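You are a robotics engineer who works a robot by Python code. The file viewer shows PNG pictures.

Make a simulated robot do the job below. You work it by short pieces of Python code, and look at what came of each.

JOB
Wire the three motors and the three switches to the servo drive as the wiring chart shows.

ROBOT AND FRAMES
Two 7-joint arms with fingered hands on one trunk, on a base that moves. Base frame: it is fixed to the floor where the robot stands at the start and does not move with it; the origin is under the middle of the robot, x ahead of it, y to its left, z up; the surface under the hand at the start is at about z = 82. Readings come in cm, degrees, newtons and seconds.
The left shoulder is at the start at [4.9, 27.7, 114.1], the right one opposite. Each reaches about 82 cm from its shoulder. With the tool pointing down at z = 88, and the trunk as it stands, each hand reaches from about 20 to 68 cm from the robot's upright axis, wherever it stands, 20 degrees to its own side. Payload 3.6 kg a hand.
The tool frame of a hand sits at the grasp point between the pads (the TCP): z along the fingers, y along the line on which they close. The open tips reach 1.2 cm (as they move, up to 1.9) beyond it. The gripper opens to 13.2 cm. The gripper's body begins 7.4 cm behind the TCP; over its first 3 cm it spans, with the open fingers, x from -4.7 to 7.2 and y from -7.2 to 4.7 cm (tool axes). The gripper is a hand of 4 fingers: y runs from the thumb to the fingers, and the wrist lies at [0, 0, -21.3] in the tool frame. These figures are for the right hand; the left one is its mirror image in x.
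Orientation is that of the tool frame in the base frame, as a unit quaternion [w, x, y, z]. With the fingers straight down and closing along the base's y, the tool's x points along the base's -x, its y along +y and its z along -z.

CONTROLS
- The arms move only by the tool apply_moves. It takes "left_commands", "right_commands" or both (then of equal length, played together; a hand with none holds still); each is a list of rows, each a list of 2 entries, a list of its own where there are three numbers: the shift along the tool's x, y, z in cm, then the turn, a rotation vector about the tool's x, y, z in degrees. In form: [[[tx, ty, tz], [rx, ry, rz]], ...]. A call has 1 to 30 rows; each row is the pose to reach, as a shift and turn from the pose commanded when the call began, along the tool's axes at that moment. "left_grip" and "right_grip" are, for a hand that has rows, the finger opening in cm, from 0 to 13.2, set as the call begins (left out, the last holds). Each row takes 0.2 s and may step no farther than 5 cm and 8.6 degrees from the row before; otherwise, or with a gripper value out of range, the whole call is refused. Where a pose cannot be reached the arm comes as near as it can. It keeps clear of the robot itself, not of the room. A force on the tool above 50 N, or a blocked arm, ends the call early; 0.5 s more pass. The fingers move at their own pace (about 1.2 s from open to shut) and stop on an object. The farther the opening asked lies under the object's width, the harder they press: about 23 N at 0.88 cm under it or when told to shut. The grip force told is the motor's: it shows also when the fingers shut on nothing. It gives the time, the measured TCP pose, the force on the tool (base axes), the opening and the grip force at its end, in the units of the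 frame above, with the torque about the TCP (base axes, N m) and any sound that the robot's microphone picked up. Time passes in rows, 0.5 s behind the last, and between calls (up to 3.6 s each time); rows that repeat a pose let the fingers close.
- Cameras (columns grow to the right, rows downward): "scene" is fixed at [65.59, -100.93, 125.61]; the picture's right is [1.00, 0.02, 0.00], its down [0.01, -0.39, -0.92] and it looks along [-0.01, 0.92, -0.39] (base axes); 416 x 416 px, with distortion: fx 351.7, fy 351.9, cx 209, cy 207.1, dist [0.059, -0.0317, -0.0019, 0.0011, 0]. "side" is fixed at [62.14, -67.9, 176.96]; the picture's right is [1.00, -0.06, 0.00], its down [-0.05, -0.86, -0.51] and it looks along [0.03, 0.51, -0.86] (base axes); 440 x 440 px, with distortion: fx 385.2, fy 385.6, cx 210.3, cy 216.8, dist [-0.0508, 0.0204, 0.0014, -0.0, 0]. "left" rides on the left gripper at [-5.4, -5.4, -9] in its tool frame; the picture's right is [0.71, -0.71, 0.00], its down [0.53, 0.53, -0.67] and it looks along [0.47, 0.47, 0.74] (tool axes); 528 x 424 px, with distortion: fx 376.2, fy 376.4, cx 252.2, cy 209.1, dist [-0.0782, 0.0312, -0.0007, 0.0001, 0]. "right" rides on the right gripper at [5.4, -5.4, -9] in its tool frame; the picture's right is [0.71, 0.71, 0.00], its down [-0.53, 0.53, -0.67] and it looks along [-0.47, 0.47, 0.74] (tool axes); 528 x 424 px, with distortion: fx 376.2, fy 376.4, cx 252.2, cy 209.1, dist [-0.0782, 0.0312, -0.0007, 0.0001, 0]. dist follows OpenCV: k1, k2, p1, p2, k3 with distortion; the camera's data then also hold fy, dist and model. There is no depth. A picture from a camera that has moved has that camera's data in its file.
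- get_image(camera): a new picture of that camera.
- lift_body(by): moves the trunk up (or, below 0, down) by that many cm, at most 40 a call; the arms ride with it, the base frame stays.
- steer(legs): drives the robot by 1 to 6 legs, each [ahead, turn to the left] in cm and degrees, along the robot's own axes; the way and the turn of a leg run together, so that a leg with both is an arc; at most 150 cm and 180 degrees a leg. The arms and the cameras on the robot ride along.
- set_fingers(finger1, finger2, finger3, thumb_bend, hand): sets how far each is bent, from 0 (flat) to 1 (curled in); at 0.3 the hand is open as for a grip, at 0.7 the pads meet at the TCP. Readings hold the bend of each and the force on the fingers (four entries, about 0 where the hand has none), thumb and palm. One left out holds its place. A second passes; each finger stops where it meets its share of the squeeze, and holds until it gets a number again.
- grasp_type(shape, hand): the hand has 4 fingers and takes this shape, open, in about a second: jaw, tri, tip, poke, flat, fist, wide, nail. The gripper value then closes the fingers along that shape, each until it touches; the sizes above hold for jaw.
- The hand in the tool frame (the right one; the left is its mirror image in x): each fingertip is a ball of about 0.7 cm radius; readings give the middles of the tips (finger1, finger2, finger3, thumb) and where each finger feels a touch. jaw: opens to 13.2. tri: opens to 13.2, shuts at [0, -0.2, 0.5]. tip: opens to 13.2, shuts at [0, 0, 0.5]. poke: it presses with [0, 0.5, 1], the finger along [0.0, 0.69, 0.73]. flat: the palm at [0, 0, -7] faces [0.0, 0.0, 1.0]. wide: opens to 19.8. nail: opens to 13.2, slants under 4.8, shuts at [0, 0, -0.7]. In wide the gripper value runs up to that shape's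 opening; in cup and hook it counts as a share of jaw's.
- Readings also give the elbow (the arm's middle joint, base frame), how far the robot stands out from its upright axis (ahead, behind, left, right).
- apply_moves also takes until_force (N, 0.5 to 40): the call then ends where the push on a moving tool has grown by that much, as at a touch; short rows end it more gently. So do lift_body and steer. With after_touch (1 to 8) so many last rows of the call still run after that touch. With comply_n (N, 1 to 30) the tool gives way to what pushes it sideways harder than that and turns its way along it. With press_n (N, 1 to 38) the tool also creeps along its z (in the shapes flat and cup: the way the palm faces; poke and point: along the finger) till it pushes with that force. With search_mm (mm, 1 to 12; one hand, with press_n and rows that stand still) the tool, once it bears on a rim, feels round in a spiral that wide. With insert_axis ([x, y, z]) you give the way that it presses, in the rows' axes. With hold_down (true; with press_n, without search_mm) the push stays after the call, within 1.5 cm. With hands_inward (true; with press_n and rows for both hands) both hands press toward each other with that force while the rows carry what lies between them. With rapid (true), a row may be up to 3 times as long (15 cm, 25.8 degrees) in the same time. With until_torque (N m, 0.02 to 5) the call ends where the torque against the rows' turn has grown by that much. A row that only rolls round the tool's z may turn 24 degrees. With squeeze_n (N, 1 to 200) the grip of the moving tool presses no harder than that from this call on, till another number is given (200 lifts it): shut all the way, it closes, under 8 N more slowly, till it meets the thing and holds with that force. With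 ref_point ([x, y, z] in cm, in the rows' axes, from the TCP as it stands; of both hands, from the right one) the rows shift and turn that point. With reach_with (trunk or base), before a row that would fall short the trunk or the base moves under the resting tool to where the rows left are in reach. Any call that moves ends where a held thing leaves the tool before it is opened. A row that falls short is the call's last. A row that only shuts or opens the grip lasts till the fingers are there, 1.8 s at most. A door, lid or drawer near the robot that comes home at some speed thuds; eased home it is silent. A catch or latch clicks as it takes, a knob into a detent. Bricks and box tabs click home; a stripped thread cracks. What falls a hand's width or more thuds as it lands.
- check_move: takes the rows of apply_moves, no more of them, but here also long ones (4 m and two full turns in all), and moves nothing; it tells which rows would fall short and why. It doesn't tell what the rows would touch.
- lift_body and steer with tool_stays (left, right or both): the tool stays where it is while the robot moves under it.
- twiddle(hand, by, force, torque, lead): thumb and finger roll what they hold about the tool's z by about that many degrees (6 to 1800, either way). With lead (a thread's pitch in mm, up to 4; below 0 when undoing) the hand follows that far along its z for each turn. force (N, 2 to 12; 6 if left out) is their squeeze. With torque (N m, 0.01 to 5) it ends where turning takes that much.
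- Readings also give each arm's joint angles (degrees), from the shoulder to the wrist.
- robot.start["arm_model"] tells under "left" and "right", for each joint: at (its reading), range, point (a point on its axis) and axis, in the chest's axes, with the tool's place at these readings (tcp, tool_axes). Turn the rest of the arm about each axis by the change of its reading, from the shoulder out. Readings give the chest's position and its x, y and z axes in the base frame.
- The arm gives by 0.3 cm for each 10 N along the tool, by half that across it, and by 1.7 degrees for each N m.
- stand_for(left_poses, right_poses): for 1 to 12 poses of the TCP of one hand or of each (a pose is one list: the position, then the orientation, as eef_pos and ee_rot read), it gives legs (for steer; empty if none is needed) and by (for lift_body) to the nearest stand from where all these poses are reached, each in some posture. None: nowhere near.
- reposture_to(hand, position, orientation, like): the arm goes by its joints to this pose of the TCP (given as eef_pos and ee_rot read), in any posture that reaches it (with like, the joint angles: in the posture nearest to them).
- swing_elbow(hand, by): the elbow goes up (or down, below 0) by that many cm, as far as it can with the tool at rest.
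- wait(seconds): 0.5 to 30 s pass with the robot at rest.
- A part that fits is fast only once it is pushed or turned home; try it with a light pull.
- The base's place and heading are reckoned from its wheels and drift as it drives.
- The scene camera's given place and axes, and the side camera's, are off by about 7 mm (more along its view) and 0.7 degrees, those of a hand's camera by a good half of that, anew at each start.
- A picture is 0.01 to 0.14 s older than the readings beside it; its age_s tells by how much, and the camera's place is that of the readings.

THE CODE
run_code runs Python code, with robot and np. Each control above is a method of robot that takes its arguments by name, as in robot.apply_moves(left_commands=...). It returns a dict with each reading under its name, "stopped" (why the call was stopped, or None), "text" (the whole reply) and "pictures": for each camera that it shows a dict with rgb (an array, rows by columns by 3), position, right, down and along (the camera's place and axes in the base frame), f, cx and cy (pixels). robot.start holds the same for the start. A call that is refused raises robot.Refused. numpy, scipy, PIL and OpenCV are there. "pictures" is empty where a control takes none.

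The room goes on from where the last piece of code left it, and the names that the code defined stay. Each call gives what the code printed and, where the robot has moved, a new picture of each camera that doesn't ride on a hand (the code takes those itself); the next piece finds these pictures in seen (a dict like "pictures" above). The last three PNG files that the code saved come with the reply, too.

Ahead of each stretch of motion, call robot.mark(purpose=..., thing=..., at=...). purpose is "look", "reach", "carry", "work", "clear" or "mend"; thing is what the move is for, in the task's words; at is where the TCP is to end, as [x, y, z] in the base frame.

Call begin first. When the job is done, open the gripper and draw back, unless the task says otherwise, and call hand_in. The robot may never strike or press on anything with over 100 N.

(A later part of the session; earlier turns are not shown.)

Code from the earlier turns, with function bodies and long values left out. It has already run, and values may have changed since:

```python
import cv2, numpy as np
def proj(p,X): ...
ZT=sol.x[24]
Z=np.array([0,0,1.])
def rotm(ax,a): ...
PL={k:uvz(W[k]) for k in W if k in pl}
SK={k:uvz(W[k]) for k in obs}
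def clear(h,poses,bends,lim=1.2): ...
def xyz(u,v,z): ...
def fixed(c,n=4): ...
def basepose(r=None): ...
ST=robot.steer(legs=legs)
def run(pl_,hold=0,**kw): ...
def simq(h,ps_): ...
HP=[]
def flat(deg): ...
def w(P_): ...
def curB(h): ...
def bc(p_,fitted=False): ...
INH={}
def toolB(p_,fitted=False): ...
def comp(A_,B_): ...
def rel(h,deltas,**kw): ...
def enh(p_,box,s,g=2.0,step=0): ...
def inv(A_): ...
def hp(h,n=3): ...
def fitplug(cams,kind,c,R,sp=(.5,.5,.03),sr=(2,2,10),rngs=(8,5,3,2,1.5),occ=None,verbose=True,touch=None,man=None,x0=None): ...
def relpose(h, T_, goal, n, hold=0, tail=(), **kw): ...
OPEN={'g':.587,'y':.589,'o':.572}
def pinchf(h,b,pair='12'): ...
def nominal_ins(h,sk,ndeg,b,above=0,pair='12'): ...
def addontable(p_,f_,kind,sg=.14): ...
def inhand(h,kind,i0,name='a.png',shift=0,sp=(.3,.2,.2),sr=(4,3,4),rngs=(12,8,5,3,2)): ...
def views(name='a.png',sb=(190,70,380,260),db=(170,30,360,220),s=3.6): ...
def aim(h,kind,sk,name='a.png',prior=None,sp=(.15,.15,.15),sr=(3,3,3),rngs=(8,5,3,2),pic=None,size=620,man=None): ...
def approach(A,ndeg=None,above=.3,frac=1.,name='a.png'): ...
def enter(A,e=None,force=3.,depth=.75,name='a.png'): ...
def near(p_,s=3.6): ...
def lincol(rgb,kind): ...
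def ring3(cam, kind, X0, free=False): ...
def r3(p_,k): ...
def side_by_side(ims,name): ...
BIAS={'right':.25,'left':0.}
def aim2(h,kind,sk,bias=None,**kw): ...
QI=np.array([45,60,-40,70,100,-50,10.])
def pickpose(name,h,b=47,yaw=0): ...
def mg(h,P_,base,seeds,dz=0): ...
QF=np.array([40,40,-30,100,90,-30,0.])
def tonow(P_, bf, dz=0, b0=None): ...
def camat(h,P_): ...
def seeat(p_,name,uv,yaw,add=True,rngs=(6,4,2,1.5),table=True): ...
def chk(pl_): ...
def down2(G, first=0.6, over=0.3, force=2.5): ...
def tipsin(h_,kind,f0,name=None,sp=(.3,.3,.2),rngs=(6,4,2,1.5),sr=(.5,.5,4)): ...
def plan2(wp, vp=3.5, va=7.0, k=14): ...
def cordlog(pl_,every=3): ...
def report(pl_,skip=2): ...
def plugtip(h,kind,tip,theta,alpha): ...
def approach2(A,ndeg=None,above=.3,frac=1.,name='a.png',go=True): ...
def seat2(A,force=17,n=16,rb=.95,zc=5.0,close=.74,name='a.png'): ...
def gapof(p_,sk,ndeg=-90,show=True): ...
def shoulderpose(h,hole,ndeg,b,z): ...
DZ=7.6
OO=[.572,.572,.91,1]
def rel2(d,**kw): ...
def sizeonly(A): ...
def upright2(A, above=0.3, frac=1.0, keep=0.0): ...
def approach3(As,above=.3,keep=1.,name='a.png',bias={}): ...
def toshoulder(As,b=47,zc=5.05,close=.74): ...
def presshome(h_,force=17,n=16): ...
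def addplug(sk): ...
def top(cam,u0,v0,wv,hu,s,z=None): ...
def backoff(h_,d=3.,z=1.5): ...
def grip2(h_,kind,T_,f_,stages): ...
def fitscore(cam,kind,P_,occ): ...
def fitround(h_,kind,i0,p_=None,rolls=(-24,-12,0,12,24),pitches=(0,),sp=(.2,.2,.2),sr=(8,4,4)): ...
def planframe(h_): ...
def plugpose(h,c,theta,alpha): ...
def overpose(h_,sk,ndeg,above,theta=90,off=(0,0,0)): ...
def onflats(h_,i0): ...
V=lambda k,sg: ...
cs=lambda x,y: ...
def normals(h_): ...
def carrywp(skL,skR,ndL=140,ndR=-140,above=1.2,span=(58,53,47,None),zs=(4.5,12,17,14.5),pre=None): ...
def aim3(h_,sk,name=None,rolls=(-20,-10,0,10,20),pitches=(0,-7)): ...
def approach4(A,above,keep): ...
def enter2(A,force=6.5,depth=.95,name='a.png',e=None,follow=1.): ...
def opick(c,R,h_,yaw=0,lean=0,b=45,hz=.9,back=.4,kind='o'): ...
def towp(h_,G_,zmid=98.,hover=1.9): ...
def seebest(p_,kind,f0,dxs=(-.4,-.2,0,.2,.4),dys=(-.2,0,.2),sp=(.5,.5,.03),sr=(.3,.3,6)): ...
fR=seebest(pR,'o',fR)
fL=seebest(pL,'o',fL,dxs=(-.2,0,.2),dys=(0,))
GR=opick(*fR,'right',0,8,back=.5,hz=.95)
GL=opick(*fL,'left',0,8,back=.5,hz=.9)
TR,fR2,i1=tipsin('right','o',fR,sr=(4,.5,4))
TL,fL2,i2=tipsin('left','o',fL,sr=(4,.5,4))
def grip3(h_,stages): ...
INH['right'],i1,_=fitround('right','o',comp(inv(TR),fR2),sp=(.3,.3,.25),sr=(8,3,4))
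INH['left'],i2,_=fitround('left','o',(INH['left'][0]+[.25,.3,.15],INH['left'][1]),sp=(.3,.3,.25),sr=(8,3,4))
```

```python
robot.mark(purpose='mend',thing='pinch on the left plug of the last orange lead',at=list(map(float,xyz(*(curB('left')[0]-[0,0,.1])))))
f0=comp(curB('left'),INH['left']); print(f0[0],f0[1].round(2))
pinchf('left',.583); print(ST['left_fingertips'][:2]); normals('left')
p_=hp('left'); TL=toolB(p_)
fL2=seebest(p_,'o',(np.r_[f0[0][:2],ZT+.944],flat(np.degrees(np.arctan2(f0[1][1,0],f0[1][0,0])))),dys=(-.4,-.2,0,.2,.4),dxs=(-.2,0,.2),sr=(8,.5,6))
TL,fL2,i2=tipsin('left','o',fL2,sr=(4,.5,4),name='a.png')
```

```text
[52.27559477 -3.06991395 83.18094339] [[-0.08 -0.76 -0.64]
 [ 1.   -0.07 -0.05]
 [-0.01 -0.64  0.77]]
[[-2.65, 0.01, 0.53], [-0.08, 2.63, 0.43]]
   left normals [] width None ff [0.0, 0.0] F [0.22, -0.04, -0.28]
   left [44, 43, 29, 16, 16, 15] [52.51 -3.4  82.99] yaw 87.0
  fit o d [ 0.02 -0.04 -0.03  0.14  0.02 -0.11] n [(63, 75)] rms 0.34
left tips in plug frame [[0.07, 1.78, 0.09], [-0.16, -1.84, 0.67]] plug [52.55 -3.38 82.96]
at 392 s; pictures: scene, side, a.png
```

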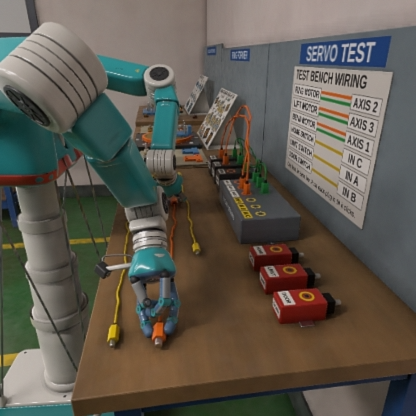

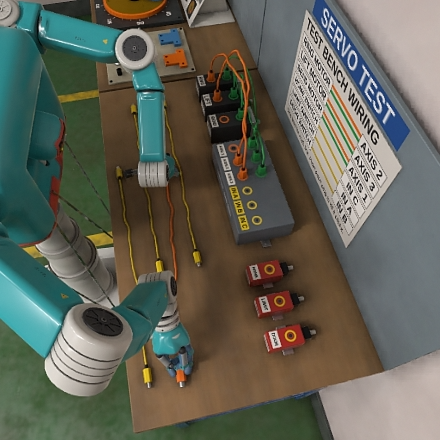

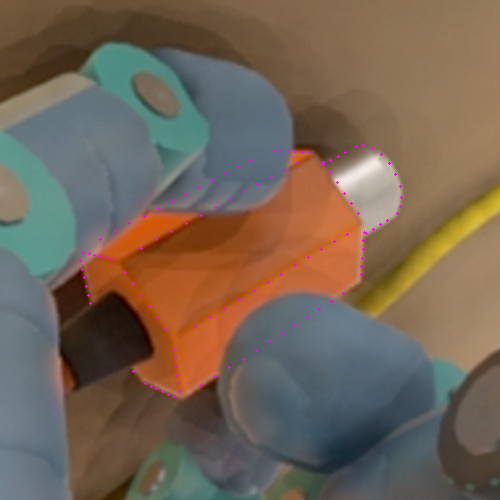

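```python
def adjust(h_,T_,f_,x=-.5,z=0.,lean=None,force=2.):
    # bring the middle of the two tips to (x,0,z) in the plug's frame; lean in degrees, near tip low
    tp=np.array(ST[h_+'_fingertips'])[:2]; m=tp.mean(0); a=f_[1][:,0]*[1,1,0]; a/=np.linalg.norm(a); R=T_[1]
    if lean is not None:
        d=T_[1]@(tp[1]-tp[0]); l0=np.degrees(np.arcsin(d[2]/np.linalg.norm(d))); ax=np.cross(d*[1,1,0],Z); ax/=np.linalg.norm(ax); R=rotm(ax,np.radians(lean-l0))@R
    goal=(f_[0]+x*a+z*Z-R@m,R); print('  move',(goal[0]+R@m-T_[0]-T_[1]@m).round(2))
    relpose(h_,T_,goal,4,hold=1,until_force=force); print('  ',ST['stopped'],ST[h_+'_finger forces'][:2])
adjust('left',TL,fL2,x=-.5,z=0.,lean=5)
TL,fL2,i2=tipsin('left','o',fL2,sr=(4,.5,4))
if max(ST['left_finger forces'][:2])<.8:
    grip3('left',(.66,.79))
    INH['left'],i2,_=fitround('left','o',comp(inv(TL),fL2),sp=(.3,.3,.25),sr=(8,3,4))
i2.save('a.png')
```

```text
move [-0.06 -0.45 -0.38]
   None [0.0, 0.1]
  fit o d [-0.1   0.28 -0.02  0.85  0.01 -0.07] n [(67, 85)] rms 0.43
left tips in plug frame [[-0.35, 1.85, -0.09], [-0.54, -1.8, 0.3]] plug [52.27 -3.47 82.93]
  left 0.66 [[-2.06, -0.02, 0.91], [-0.04, 2.1, 0.96]]
   left normals [[0.46, -0.14, -0.15], [-0.37, -0.05, -0.1]] width 2.1 ff [5.8, 5.9] F [0.24, -0.72, 0.9]
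  left 0.79 [[-2.07, 0.07, 0.91], [0.0, 1.98, 0.87]]
   left normals [[0.44, -0.03, -0.07], [-0.35, 0.0, -0.33]] width 2.0 ff [8.2, 8.3] F [0.03, -2.14, 2.26]
   left scores [(30, 0, 0), (27, 12, 0), (25, -12, 0), (22, -24, 0), (21, 24, 0)]
   touch in plug frame [[-0.11, 1.0, -0.07], [-0.19, -1.0, 0.01]] axis [ 0.456 -0.533  0.713] c [-1.04  1.06  1.12]
at 396 s; pictures: scene, side, a.png
```

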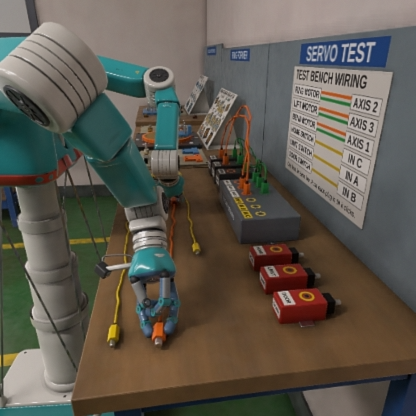

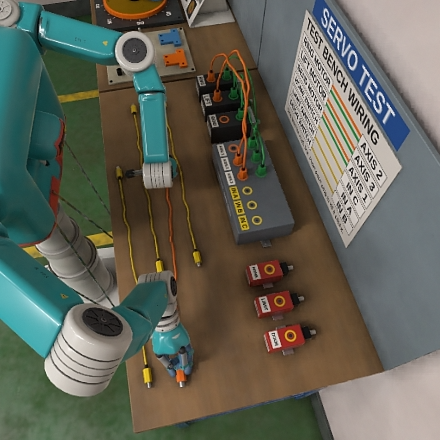

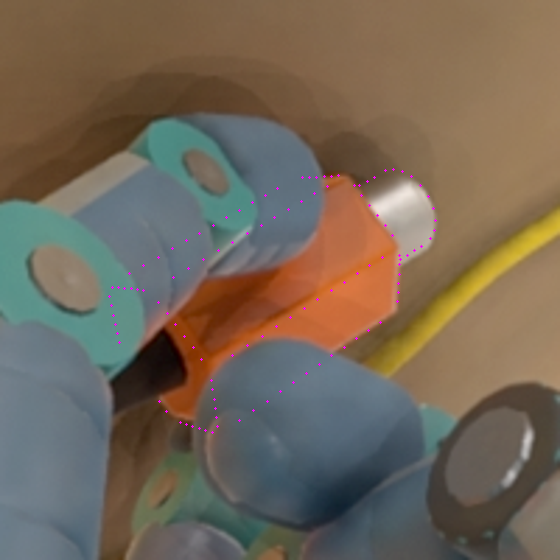

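```python
for nd in (-150,-160,-170,-180):
    for b in (46,56):
        P_=nominal_ins('right','A1o',nd,b,above=.2); S_=shoulderpose('right',SK['A1o'],nd,50,4.4)
        r_=mg('right',P_,basepose(),[QI,QF],DZ)
        print(nd,b,(round(r_[0]),r_[1].round(0).tolist()) if r_ else None,{k:v for k,v in clear('right',[w(P_),w(S_)],[.575,.575,.91,1],1.3).items() if k[1]!='drive'})
for nd in (130,140,150,160):
    P_=nominal_ins('left','BENDo',nd,50,above=.2); S_=shoulderpose('left',SK['BENDo'],nd,50,4.4)
    print(nd,{k:v for k,v in clear('left',[w(P_),w(S_)],[.575,.575,.91,1],1.3).items() if k[1]!='BEND'})
```

```text
-150 46 (31, [62.0, 8.0, -61.0, 72.0, 28.0, -55.0, 87.0]) {('f2', 'cordA2o'): -0.05, ('f2', 'plugA2o'): 1.28, ('f3', 'plugA2o'): 1.28}
-150 56 (30, [53.0, 7.0, -56.0, 76.0, 12.0, -49.0, 87.0]) {('f2', 'cordA2o'): -0.14, ('f2', 'plugA2o'): 1.09, ('f3', 'plugA2o'): 1.29}
-160 46 (27, [62.0, 4.0, -60.0, 71.0, 19.0, -62.0, 97.0]) {('f2', 'cordA2o'): 0.18, ('f2', 'plugA2o'): 1.05}
-160 56 (25, [52.0, 2.0, -55.0, 74.0, 2.0, -57.0, 97.0]) {('f2', 'cordA2o'): 0.04, ('f2', 'plugA2o'): 0.95}
-170 46 (22, [62.0, -1.0, -59.0, 67.0, 12.0, -69.0, 106.0]) {('f2', 'cordA2o'): 0.32, ('f2', 'plugA2o'): 0.94}
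-170 56 (20, [53.0, -3.0, -56.0, 70.0, -6.0, -64.0, 106.0]) {('f2', 'cordA2o'): 0.61, ('f2', 'plugA2o'): 0.89}
-180 46 (17, [64.0, -6.0, -58.0, 61.0, 7.0, -74.0, 114.0]) {('f2', 'cordA2o'): 0.79, ('f2', 'plugA2o'): 0.9}
-180 56 (14, [55.0, -9.0, -55.0, 63.0, -12.0, -71.0, 115.0]) {('f2', 'cordA2o'): 0.86, ('f2', 'plugA2o'): 0.89}
130 {('palm', 'cordLIFTo'): 1.13}
140 {}
150 {}
160 {}
at 396 s; pictures: none, as the robot has not moved
```

```python
INH['left'],i2,_=fitround('left','o',(INH['left'][0]+[0,.1,.1],INH['left'][1]),rolls=(-8,0,8),sp=(.2,.2,.25),sr=(6,3,4))
WL=[plugpose('left',[52.4,-3.5,87.5],3,86),plugpose('left',[54,4,95],32,95),plugpose('left',[59,14,100],65,108),plugpose('left',[64.5,19,100],88,128),plugpose('left',[66,19,99],90,133),plugpose('left',[66.2,19,98.5],90,134)]
WR=[plugpose('right',[47,-60.7,87.5],3,-95),plugpose('right',[51,-49,95],32,-103),plugpose('right',[59.5,-29,101],65,-120),plugpose('right',[68.3,-9.5,99],88,-153),overpose('right','A1o',-165,3.2,off=(-.4,0,0)),overpose('right','A1o',-165,1.2)]
pl=plan2({'left':WL,'right':WR}); report(pl,2); cordlog(pl); ok=chk(pl)
```

```text
left scores [(32, -8, 0), (32, 0, 0), (28, 8, 0)]
   touch in plug frame [[-0.14, 1.01, 0.0], [-0.2, -0.99, 0.0]] axis [ 0.471 -0.529  0.705] c [-1.03  1.07  1.15]
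left rows 24 end q [ 56.  94. -76. 117.  91. -20.  38.] err 0.00 margin 17 elbow min z 118 end [ 33.  46. 125.]
   clear {}
right rows 24 end q [ 73.   8. -74.  72.  31. -61. 115.] err 0.00 margin 25 elbow min z 112 end [ 45. -36. 112.]
   clear {('f2', 'cordA2o'): 0.29}
   [52. -3. 84.] [ 47. -62.  84.] dist 53.9 angles [3. 3.] need 53.9
   [53. -1. 91.] [ 48. -57.  91.] dist 50.8 angles [14. 13.] need 50.8
   [54.  4. 95.] [ 51. -49.  95.] dist 49.1 angles [33. 33.] need 49.3
   [56.  9. 98.] [ 55. -40.  99.] dist 46.0 angles [49. 52.] need 46.6
   [ 59.  13. 100.] [ 59. -31. 101.] dist 42.1 angles [63. 68.] need 43.5
   [ 61.  16. 100.] [ 63. -21. 101.] dist 36.8 angles [75. 80.] need 39.1
   [ 64.  19. 100.] [ 67. -12. 100.] dist 31.0 angles [87. 87.] need 34.1
   [66. 19. 99.] [72. -5. 96.] dist 25.4 angles [97. 83.] need 28.9
   [66. 19. 98.] [73. -5. 93.] dist 25.6 angles [103.  77.] need 29.2
every row is in reach
at 396 s; pictures: scene, side
```

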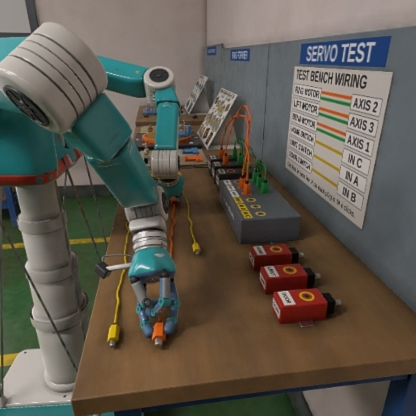

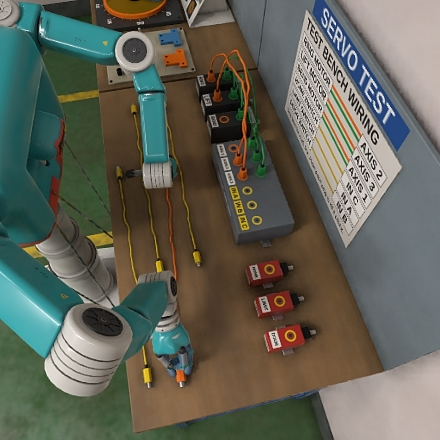

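```python
robot.mark(purpose='carry',thing='last orange lead to AXIS 1 and BEND motor',at=list(map(float,xyz(*WR[-1][0]))))
run(pl,hold=1); print(ST['stopped'],ST['left_contact_force'],ST['right_contact_force']); normals('left'); normals('right')
AR=aim3('right','A1o',pitches=(0,-8,8)); INH['left'],i2,_=fitround('left','o',INH['left'],rolls=(-20,-10,0,10,20),pitches=(0,-8,8))
side_by_side([i2,AR['im']],'a.png')
views('b.png',sb=(170,70,330,230),db=(170,20,330,220),s=3.4)
```

```text
None [0.4, -0.2, -0.6] [-0.1, 0.3, -0.2]
   left normals [[0.57, -0.08, -0.14], [-0.05, -0.51, -0.25]] width 1.79 ff [6.9, 6.6] F None
   right normals [[0.1, -0.43, 0.01], [0.04, 0.37, 0.02]] width 2.01 ff [6.9, 7.0] F None
   right scores [(41, -20, 0), (41, -10, 0), (40, -10, -8), (38, 0, -8), (37, -20, -8)]
   touch in plug frame [[-0.55, -1.0, -0.14], [-0.63, 0.91, 0.5]] axis [-0.558 -0.547  0.624] c [0.72 0.81 1.36]
  fit o d [ 0.01  0.01 -0.    0.21  0.23  0.12] n [(58, 96)] rms 0.37
  ring A1o [-0.01  0.16  0.  ] n 58 r 1.276 rms 0.014
  tip-hole [-0.48 -0.23  0.88] by ring size [-0.44 -0.25  0.83] axis [-0.113 -0.003 -0.994] n [-0.776 -0.624  0.09 ] ray [ 0.68 -0.31 -0.67]
  touch in plug frame [[-0.57, -1.01, -0.13], [-0.64, 0.9, 0.5]]
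  ring3 [-0.08  0.19  0.07] n 70 rms 0.009
  corrected tip-hole [-0.26 -0.33  0.65]
   left scores [(44, -10, -8), (44, 0, -8), (29, -20, -8), (28, 20, -8), (24, 10, -8)]
   touch in plug frame [[0.05, 0.9, 0.22], [-0.05, -0.89, 0.32]] axis [ 0.593 -0.623  0.51 ] c [-1.07  1.14  1.47]
at 401 s; pictures: scene, side, a.png, b.png
```

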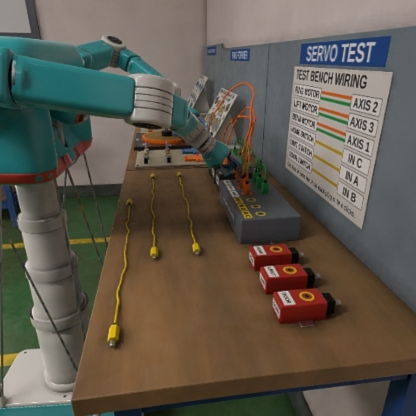

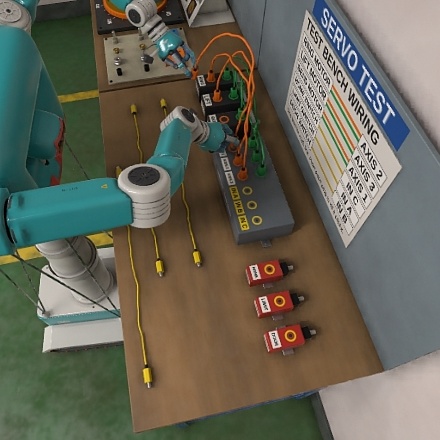

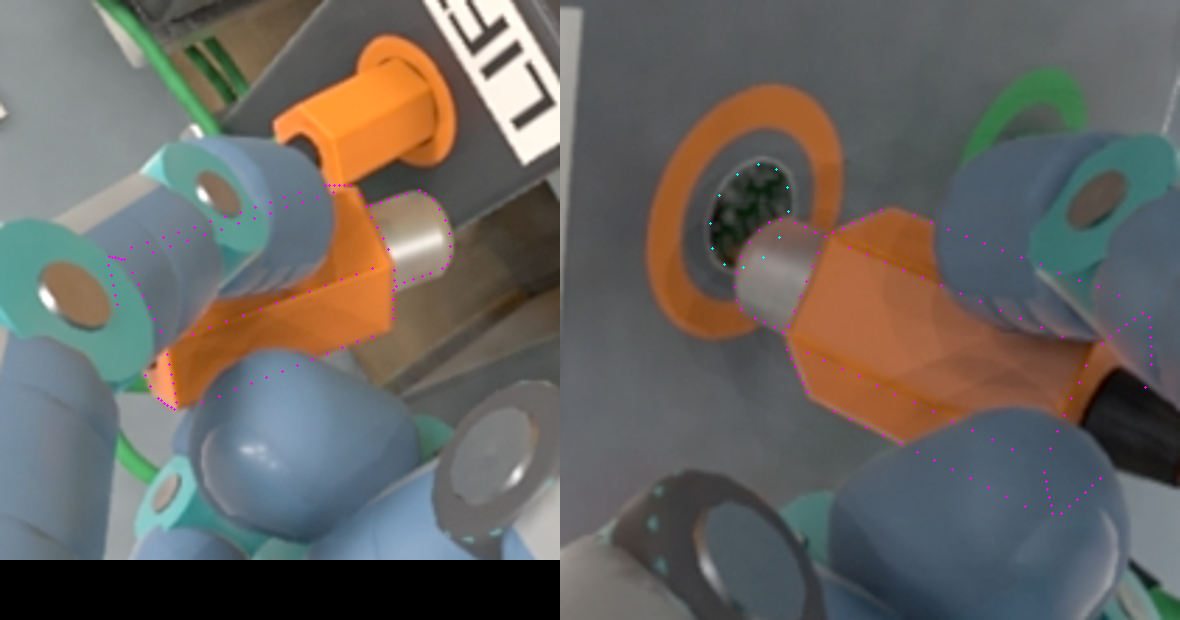

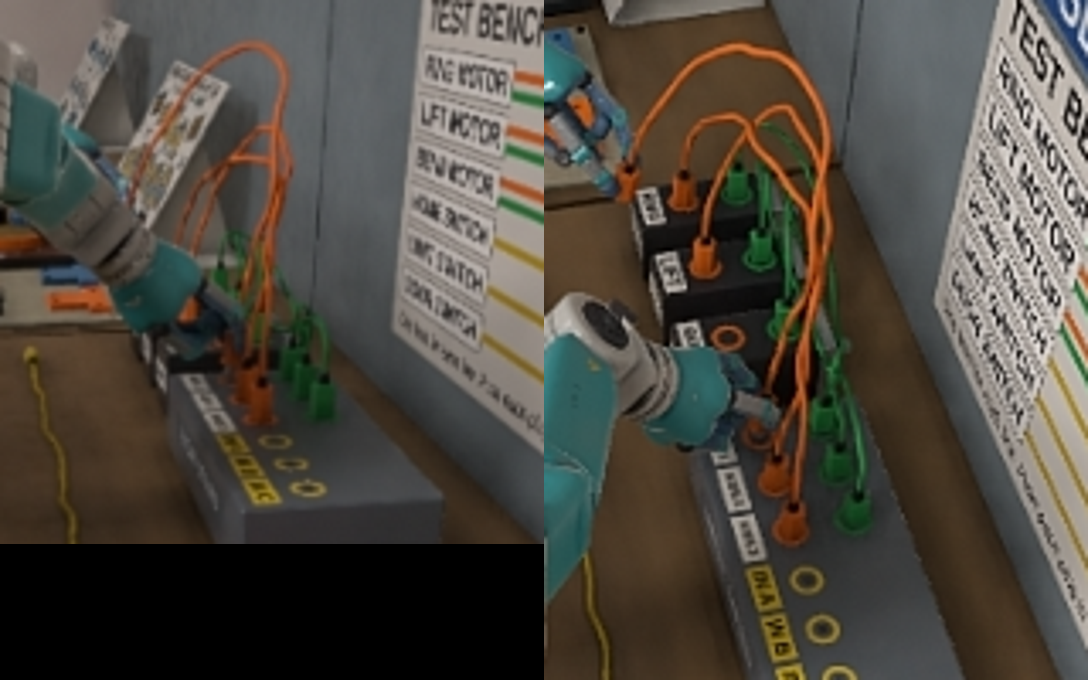

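```python
pinchf('left',.82); normals('left')
AR=aim2('right','o','A1o',prior=AR['i'],sp=(.08,.08,.08),sr=(3,2,2),rngs=(3,2,1.5),name=None)
AR,=approach3([AR],keep=2.5)
```

```text
left normals [[0.58, -0.27, -0.23], [0.07, -0.63, -0.22]] width 1.92 ff [9.5, 9.2] F [0.09, -0.02, -0.23]
  fit o d [ 0.01  0.01 -0.01  0.06 -0.15 -0.26] n [(60, 96)] rms 0.37
  ring A1o [-0.02  0.16  0.  ] n 58 r 1.275 rms 0.014
  tip-hole [-0.48 -0.25  0.88] by ring size [-0.44 -0.26  0.84] axis [-0.118 -0.001 -0.993] n [-0.776 -0.623  0.093] ray [ 0.68 -0.3  -0.67]
  touch in plug frame [[-0.57, -1.04, -0.06], [-0.64, 0.94, 0.49]]
  ring3 [-0.08  0.18  0.06] n 71 rms 0.008
  corrected tip-hole [-0.26 -0.34  0.67]
   right clear {} tool z [ 0.72  0.21 -0.66]
   None [[0.0, 0.5, -0.6]]
  fit o d [-0.01 -0.01  0.01  0.22 -0.4  -0.9 ] n [(58, 95)] rms 0.32
  ring A1o [0.16 0.06 0.  ] n 60 r 1.292 rms 0.024
  tip-hole [-0.42  0.31  0.63] by ring size [-0.25  0.23  0.48] axis [-0.062  0.013 -0.998] n [-0.783 -0.62   0.041] ray [ 0.71 -0.34 -0.61]
  touch in plug frame [[-0.55, -0.98, -0.14], [-0.62, 0.87, 0.47]]
  ring3 [-0.07  0.17  0.2 ] n 65 rms 0.007
  corrected tip-hole [-0.03  0.13  0.3 ]
at 403 s; pictures: scene, side, a.png
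```

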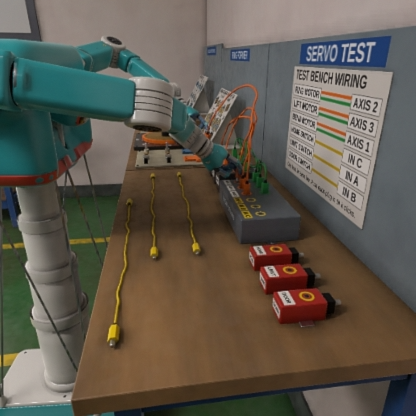

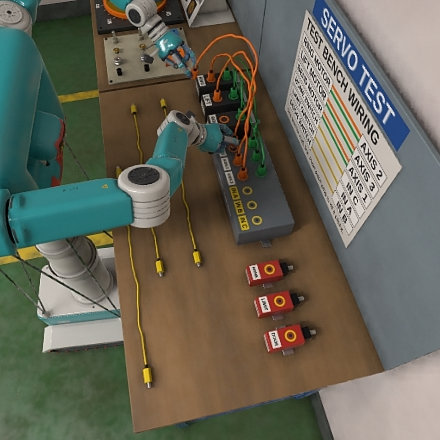

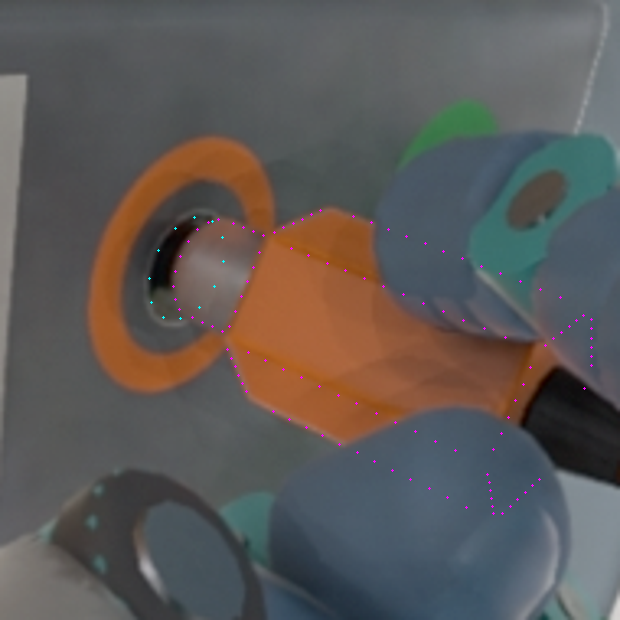

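```python
BIAS['right']=.15
e=AR['tip']+.15*AR['ray']-AR['hole']; print(e)
AR=enter2(AR,force=5.5,e=e)
```

```text
[-0.07938278  0.14889325  0.34043818]
  stop  of 14 F [0.0, -0.4, 4.7] ff [6.3, 7.0] went -1.13 gap was 0.34 []
   right scores [(25, 0, 0)]
   touch in plug frame [[-0.36, -1.01, -0.09], [-0.51, 0.85, 0.5]] axis [-0.528 -0.584  0.616] c [0.81 0.88 1.3 ]
  fit o d [-0.02 -0.01  0.01  1.89  1.33 -0.03] n [(47, 96)] rms 0.45
  ring A1o [0.06 0.17 0.  ] n 40 r 1.282 rms 0.010
  tip-hole [-0.47  0.27 -0.33] by ring size [-0.37  0.22 -0.41] axis [-0.043  0.062 -0.997] n [-0.8   -0.601 -0.003] ray [ 0.76 -0.34 -0.55]
  touch in plug frame [[-0.34, -1.0, -0.08], [-0.5, 0.87, 0.45]]
  ring3 [-0.13  0.25  0.13] n 48 rms 0.005
  corrected tip-hole [-0.17  0.13 -0.55]
at 407 s; pictures: scene, side, a.png
```

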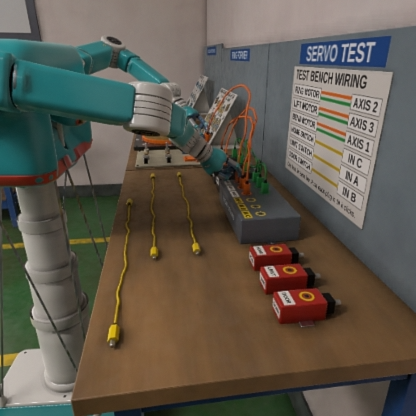

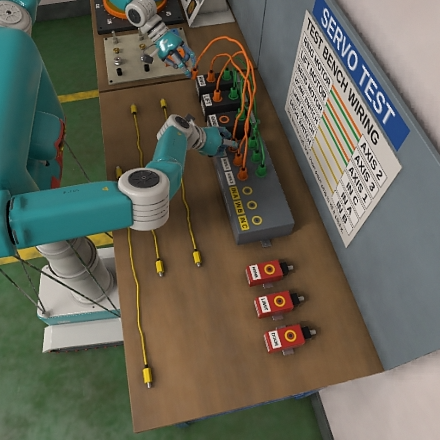

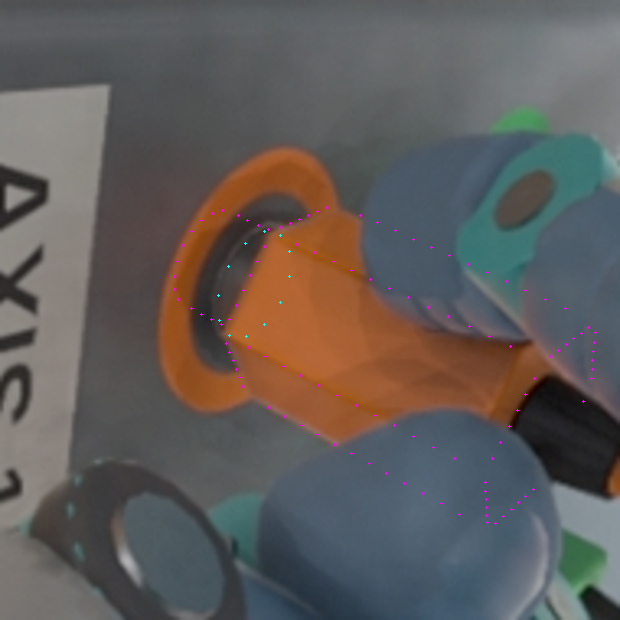

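```python
BIAS['right']=.22; OPEN['o']=.578
pa=toshoulder([AR],b=49)
pbR=presshome('right',n=18)
side_by_side([near(pa['right'],3)]+([near(pbR,3)] if pbR else []),'a.png')
```

```text
right ndeg -165 shift [0.76 0.09 2.17] turn 1.3
   right closed [[1.19, -0.01, 0.59], [0.04, 1.31, 0.6]] [5.7, 3.8, 0.0, 0.0] [-0.02, 0.35, 0.71] []
   right stop stopped in row 14 (r F [-0.3, 2.0, 5.5] ff [8.7, 4.5, 0.1, 0.0] tips [[1.19, -0.01, 0.59], [0.04, 1.31, 0.6]] went -0.76 ['heard: snap']
at 414 s; pictures: scene, side, a.png
```

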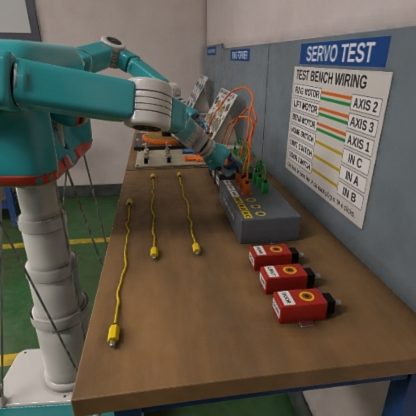

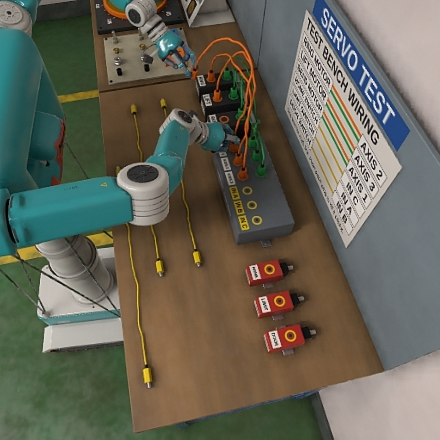

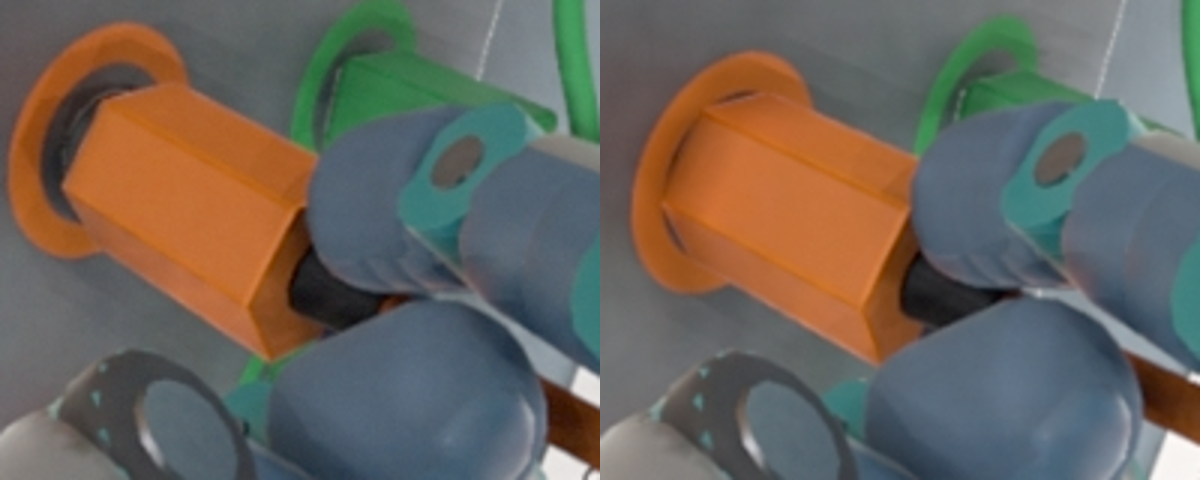

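```python
addplug('A1o')
def bestviews(sk,n=2,i0=78):
    out=[]
    for i,p_ in enumerate(HP):
        if i<i0: continue
        cam=bc(p_); X=SK[sk]+[-.8,0,.3]; d=X-cam['position']; 
        if d@cam['along']<4: continue
        uv=proj(cam,X)[0]
        if not(15<uv[0]<513 and 15<uv[1]<409): continue
        a,b=int(uv[0]),int(uv[1]); g=p_['rgb'][b-12:b+12,a-12:a+12].astype(int); m=((g[...,1]>g[...,0]+25)&(g[...,1]>g[...,2]+15)).mean()
        if m>.35 and np.linalg.norm(d)<21: out.append((np.degrees(np.arcsin(-d[2]/np.linalg.norm(d))),i,uv))
    out.sort(key=lambda x:x[0]); print(sk,[(round(o[0]),o[1]) for o in out[:8]])
    return [enh(HP[i],(int(uv[0])-38,int(uv[1])-38,int(uv[0])+38,int(uv[1])+38),5,g=1.8) for _,i,uv in out[:n]]
ims=[]
for sk in ('A1g','A2g','A3g'): ims+=bestviews(sk,1)
side_by_side(ims,'a.png')
```

```text
A1g [(16, 99), (19, 98), (19, 96), (27, 94), (29, 104), (32, 149), (32, 102)]
A2g [(17, 126), (21, 125), (27, 131), (30, 124), (30, 129), (30, 120)]
A3g []
at 414 s; pictures: a.png
```

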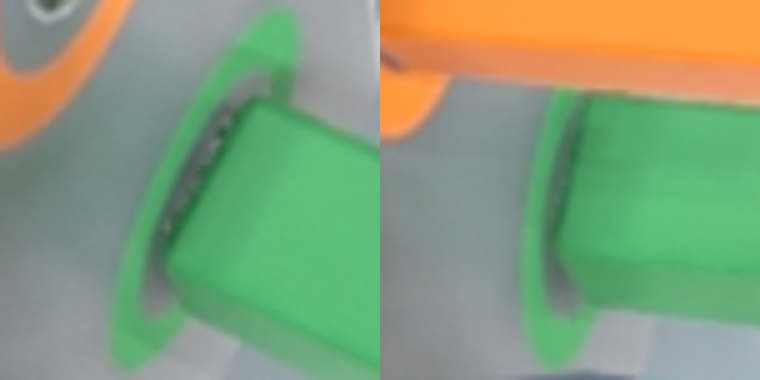

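```python
INH['left'],i2,_=fitround('left','o',INH['left'],rolls=(-8,0,8),pitches=(0,-5))
sdv=fixed('side',8); scv=fixed('scene',8)
fY=fitplug([sdv,scv],'y',PL['Y3R'],flat(-90),sp=(.6,.6,.03),sr=(.3,.3,8),rngs=(3,2,1.5)); print(fY[0],PL['Y3R'],np.degrees(np.arctan2(fY[1][1,0],fY[1][0,0])))
GR=opick(fY[0],fY[1],'right',0,0,hz=.76,kind='y',b=46)
WR=towp('right',GR)
cL=comp(curB('left'),INH['left']); TL=curB('left'); th0=np.degrees(np.arcsin(-cL[1][2,0])); print(cL[0],th0)
WL=[(TL[0]+[0,-.3,0],TL[1]),plugpose('left',[66.8,15.5,98],th0+2,138),plugpose('left',[70.3,8.5,96.5],84,144),overpose('left','BENDo',145,3.,theta=85,off=(-.3,.1,0)),overpose('left','BENDo',145,1.2,theta=85)]
pl=plan2({'left':WL,'right':WR},vp=4,va=8)
for h_ in pl: simq(h_,pl[h_]); print(clear(h_,pl[h_][2:],ST[h_+'_bend'] if h_=='left' else OO,1.5))
ok=chk(pl)
```

```text
left scores [(44, 0, -5), (43, 8, -5), (43, 8, 0), (42, 0, 0), (37, -8, -5)]
   touch in plug frame [[0.02, 0.93, 0.21], [-0.11, -0.93, 0.16]] axis [ 0.619 -0.639  0.458] c [-1.05  1.15  1.48]
  fit y d [ 0.21 -0.02 -0.   -0.01 -0.02  0.31] n [(105, 120), (108, 120)] rms 0.48
[ 56.03490278 -34.52628092  82.72088552] [ 56.05977255 -34.31473853  82.72340377] -89.68978550190157
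[66.43872616 19.01194187 98.24481404] 72.30487402495251
left rows 19 end q [ 39.  62. -56. 107.  27. -30.  91.] err 0.00 margin 23 elbow min z 110 end [ 39.  40. 110.]
{}
right rows 19 end q [  90.   20. -114.   84.   84.  -92.   33.] err 0.00 margin 21 elbow min z 115 end [ 47. -40. 120.]
{}
every row is in reach
at 414 s; pictures: scene, side
```

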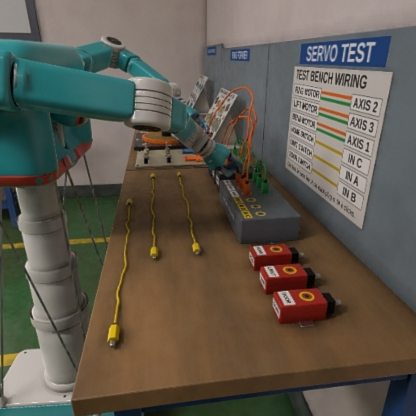

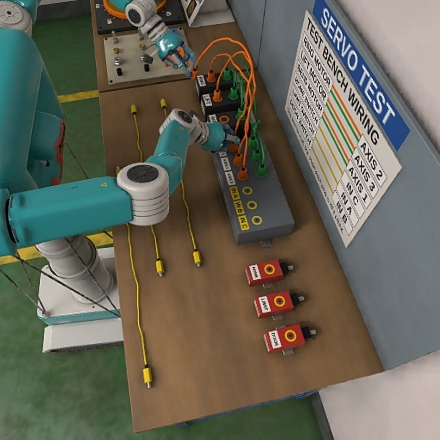

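```python
robot.mark(purpose='clear',thing='orange plug in AXIS 1',at=list(map(float,xyz(*WR[0][0]))))
pinchf('right',.59)
robot.mark(purpose='carry',thing='last orange lead, other plug, to the BEND motor',at=list(map(float,xyz(*WL[-1][0]))))
pl=plan2({'left':WL,'right':WR},vp=4,va=8); run(pl,hold=1); print(ST['stopped'],ST['left_contact_force'],ST['right_fingertips'][:2]); normals('left')
AL=aim3('left','BENDo',rolls=(-8,0,8),pitches=(0,-8,8),name='a.png')
views('b.png',sb=(170,70,330,230),db=(170,20,330,220),s=3.4)
```

```text
None [-0.6, 0.0, 0.2] [[2.5, 0.01, 0.64], [0.01, 2.55, 0.59]]
   left normals [[0.49, 0.0, -0.08], [0.15, -0.68, -0.16]] width 1.79 ff [9.9, 10.0] F None
   left scores [(45, 8, 0), (44, 8, 8), (41, 8, -8), (34, -8, 0), (33, 0, 0)]
   touch in plug frame [[0.06, 0.92, 0.22], [-0.01, -0.86, 0.15]] axis [ 0.626 -0.605  0.492] c [-1.08  1.09  1.42]
  fit o d [-0.    0.    0.01 -0.22  0.09 -0.12] n [(63, 95)] rms 0.43
  ring BENDo [0.02 0.19 0.  ] n 72 r 1.272 rms 0.027
  tip-hole [-0.13 -0.08  1.21] by ring size [-0.11 -0.08  1.19] axis [-0.018  0.058 -0.998] n [-0.779  0.625  0.051] ray [ 0.84  0.07 -0.54]
  touch in plug frame [[0.06, 0.92, 0.21], [-0.0, -0.87, 0.13]]
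  ring3 [-0.1   0.18  0.08] n 77 rms 0.013
  corrected tip-hole [-0.01 -0.07  1.13]
at 420 s; pictures: scene, side, a.png, b.png
```

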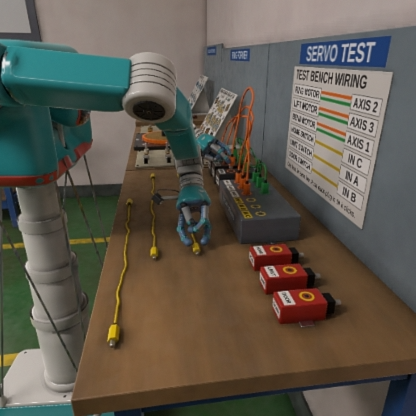

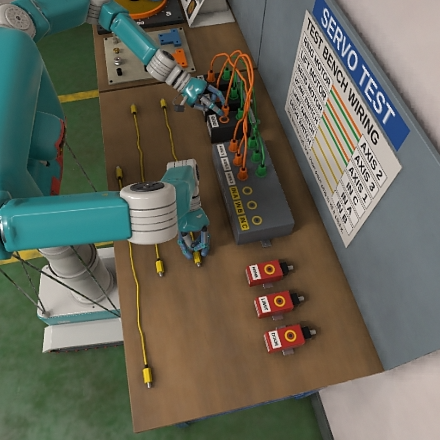

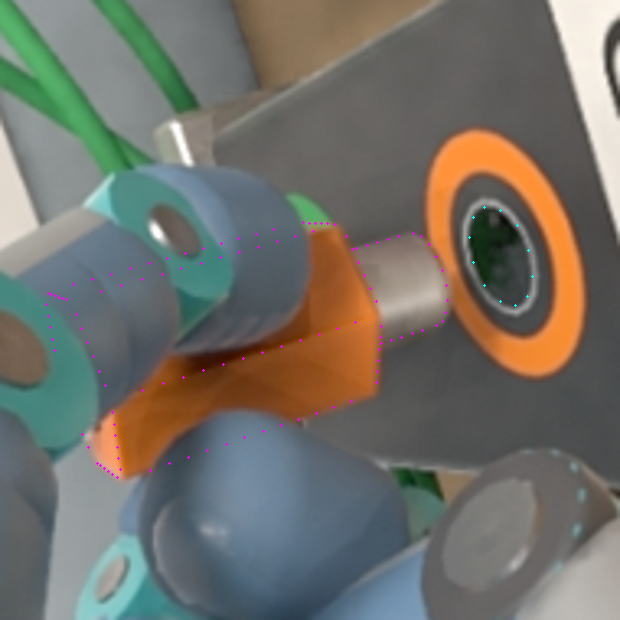

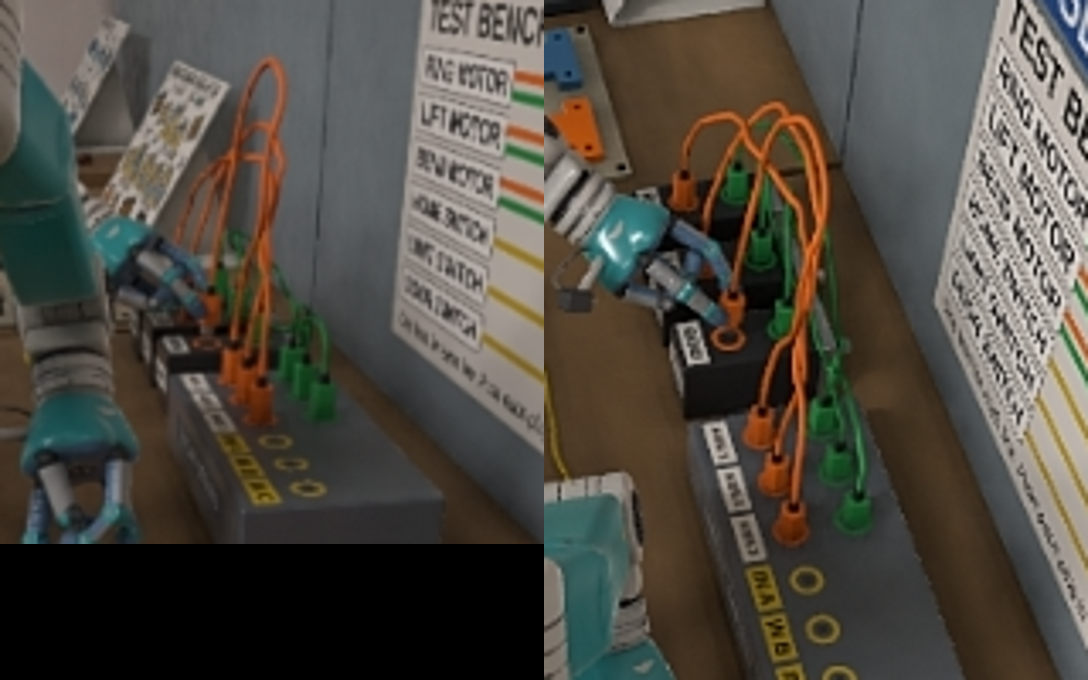

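```python
AL,=approach3([AL],keep=2.5)
```

```text
left clear {} tool z [ 0.7  -0.49 -0.52]
   None [[-0.2, 0.3, -0.2]]
  fit o d [ 0.02 -0.05 -0.03 -0.7   0.09  0.32] n [(61, 94)] rms 0.40
  ring BENDo [-0.08  0.12  0.  ] n 60 r 1.262 rms 0.012
  tip-hole [ 0.1  -0.05  0.33] by ring size [ 0.02 -0.05  0.37] axis [-0.017  0.035 -0.999] n [-0.788  0.615  0.035] ray [ 0.86  0.07 -0.5 ]
  touch in plug frame [[0.09, 0.9, 0.18], [-0.01, -0.93, 0.16]]
  ring3 [-0.13  0.11  0.03] n 66 rms 0.008
  corrected tip-hole [ 0.14 -0.04  0.3 ]
at 422 s; pictures: scene, side, a.png
```

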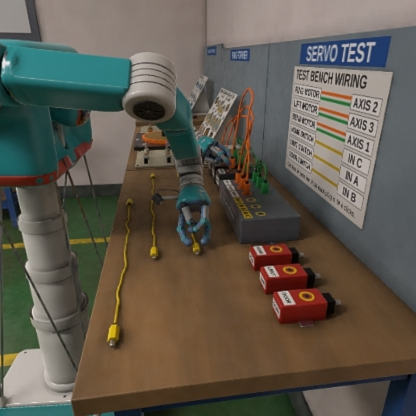

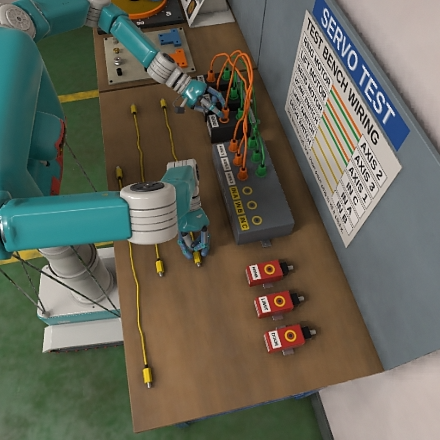

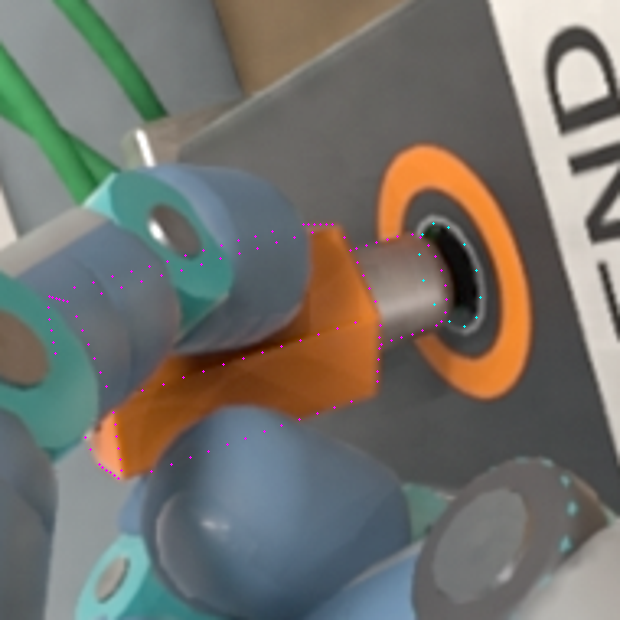

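```python
AL=enter2(AL,force=5.5,e=[.1,-.04,.33])
```

```text
stop stopped in row 13 (left hand): the force on the tool changed by as muc of 13 F [-1.5, -0.2, 1.3] ff [9.5, 9.0] went -0.98 gap was 0.33 []
   left scores [(36, 0, 0)]
   touch in plug frame [[0.14, 0.94, 0.19], [0.04, -0.85, 0.31]] axis [ 0.619 -0.57   0.54 ] c [-1.13  1.2   1.4 ]
  fit o d [-0.01  0.    0.    0.6   0.36  0.21] n [(52, 94)] rms 0.38
  ring BENDo [0.16 0.16 0.  ] n 48 r 1.263 rms 0.013
  tip-hole [-0.01  0.02 -0.52] by ring size [-0.08  0.02 -0.49] axis [ 0.043  0.014 -0.999] n [-0.79   0.612 -0.025] ray [ 0.9   0.06 -0.44]
  touch in plug frame [[0.14, 0.93, 0.18], [0.04, -0.85, 0.32]]
  ring3 [0.05 0.15 0.05] n 51 rms 0.006
  corrected tip-hole [ 0.1   0.03 -0.57]
at 425 s; pictures: scene, side, a.png
```

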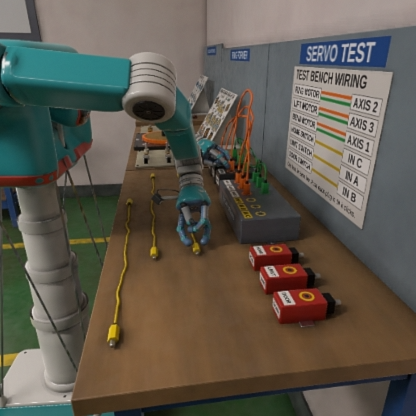

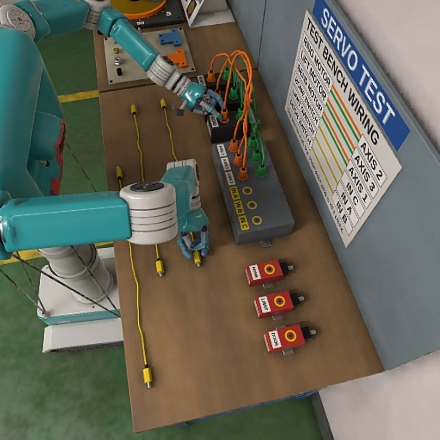

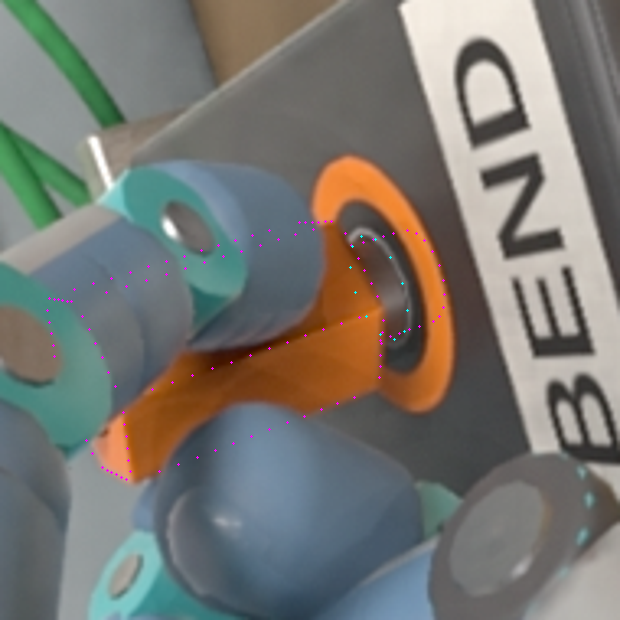

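```python
pa=toshoulder([AL],b=50)
pbL=presshome('left',n=18)
side_by_side([near(pa['left'],3)]+([near(pbL,3)] if pbL else []),'a.png'); addplug('BENDo')
for nd in (100,115,130,145):
    for b in (40,50,60):
        S_=shoulderpose('left',SK['A1g'],nd,b,4.0); r_=mg('left',S_,basepose(),[QI,QF],DZ)
        print(nd,b,(round(r_[0]),round(r_[3])) if r_ else None,{k:v for k,v in clear('left',[w(S_)],[.62,.62,.91,1],1.5).items() if 'A1g' not in k[1]})
```

```text
left ndeg 145 shift [ 0.82 -0.51  2.67] turn 8.5
   left closed [[-1.08, -0.05, 0.48], [-0.02, 1.31, 0.45]] [4.1, 3.7, 0.1, 0.0] [-0.24, -0.05, 0.09] []
   left stop stopped in row 16 (l F [-1.2, -1.1, 4.9] ff [8.3, 5.3, 0.0, 0.0] tips [[-1.22, -0.12, 0.55], [0.05, 1.29, 0.56]] went -0.93 ['heard: snap']
100 40 (52, 56) {('f1', 'cordA1o'): 0.89, ('palm', 'cordBENDg'): 1.17}
100 50 (52, 56) {('palm', 'cordBENDg'): -0.1, ('f1', 'cordA1o'): 0.81, ('palm', 'cordBENDo'): 0.94}
100 60 (49, 57) {('palm', 'cordBENDg'): -0.75, ('palm', 'cordBENDo'): 0.13, ('palm', 'plugBENDg'): 0.89, ('f1', 'cordA1o'): 1.05, ('wrist', 'cordBENDg'): 1.26, ('wrist', 'cordBENDo'): 1.33}
115 40 (61, 53) {('f1', 'cordA1o'): 1.03}
115 50 (62, 52) {('f1', 'cordA1o'): 0.59, ('palm', 'cordBENDo'): 0.67, ('palm', 'cordBENDg'): 1.24}
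115 60 (59, 52) {('palm', 'cordBENDo'): -0.74, ('wrist', 'cordBENDo'): 0.19, ('f1', 'cordA1o'): 0.26, ('palm', 'cordBENDg'): 0.32, ('palm', 'plugBENDo'): 1.29}
130 40 (63, 50) {('f1', 'cordA1o'): 1.28}
130 50 (61, 49) {('f1', 'cordA1o'): 0.55, ('palm', 'cordBENDo'): 1.07}
130 60 (60, 48) {('f1', 'cordA1o'): -0.08, ('palm', 'cordBENDo'): 0.54, ('th', 'plugA1o'): 1.05}
145 40 (59, 48) {('th', 'cordA1o'): 0.51}
145 50 (55, 47) {('th', 'cordA1o'): 0.51, ('f1', 'cordA1o'): 0.75, ('th', 'plugA1o'): 1.02}
145 60 (53, 46) {('f1', 'cordA1o'): -0.23, ('th', 'plugA1o'): 0.28, ('th', 'cordA1o'): 0.52}
at 432 s; pictures: scene, side, a.png
```

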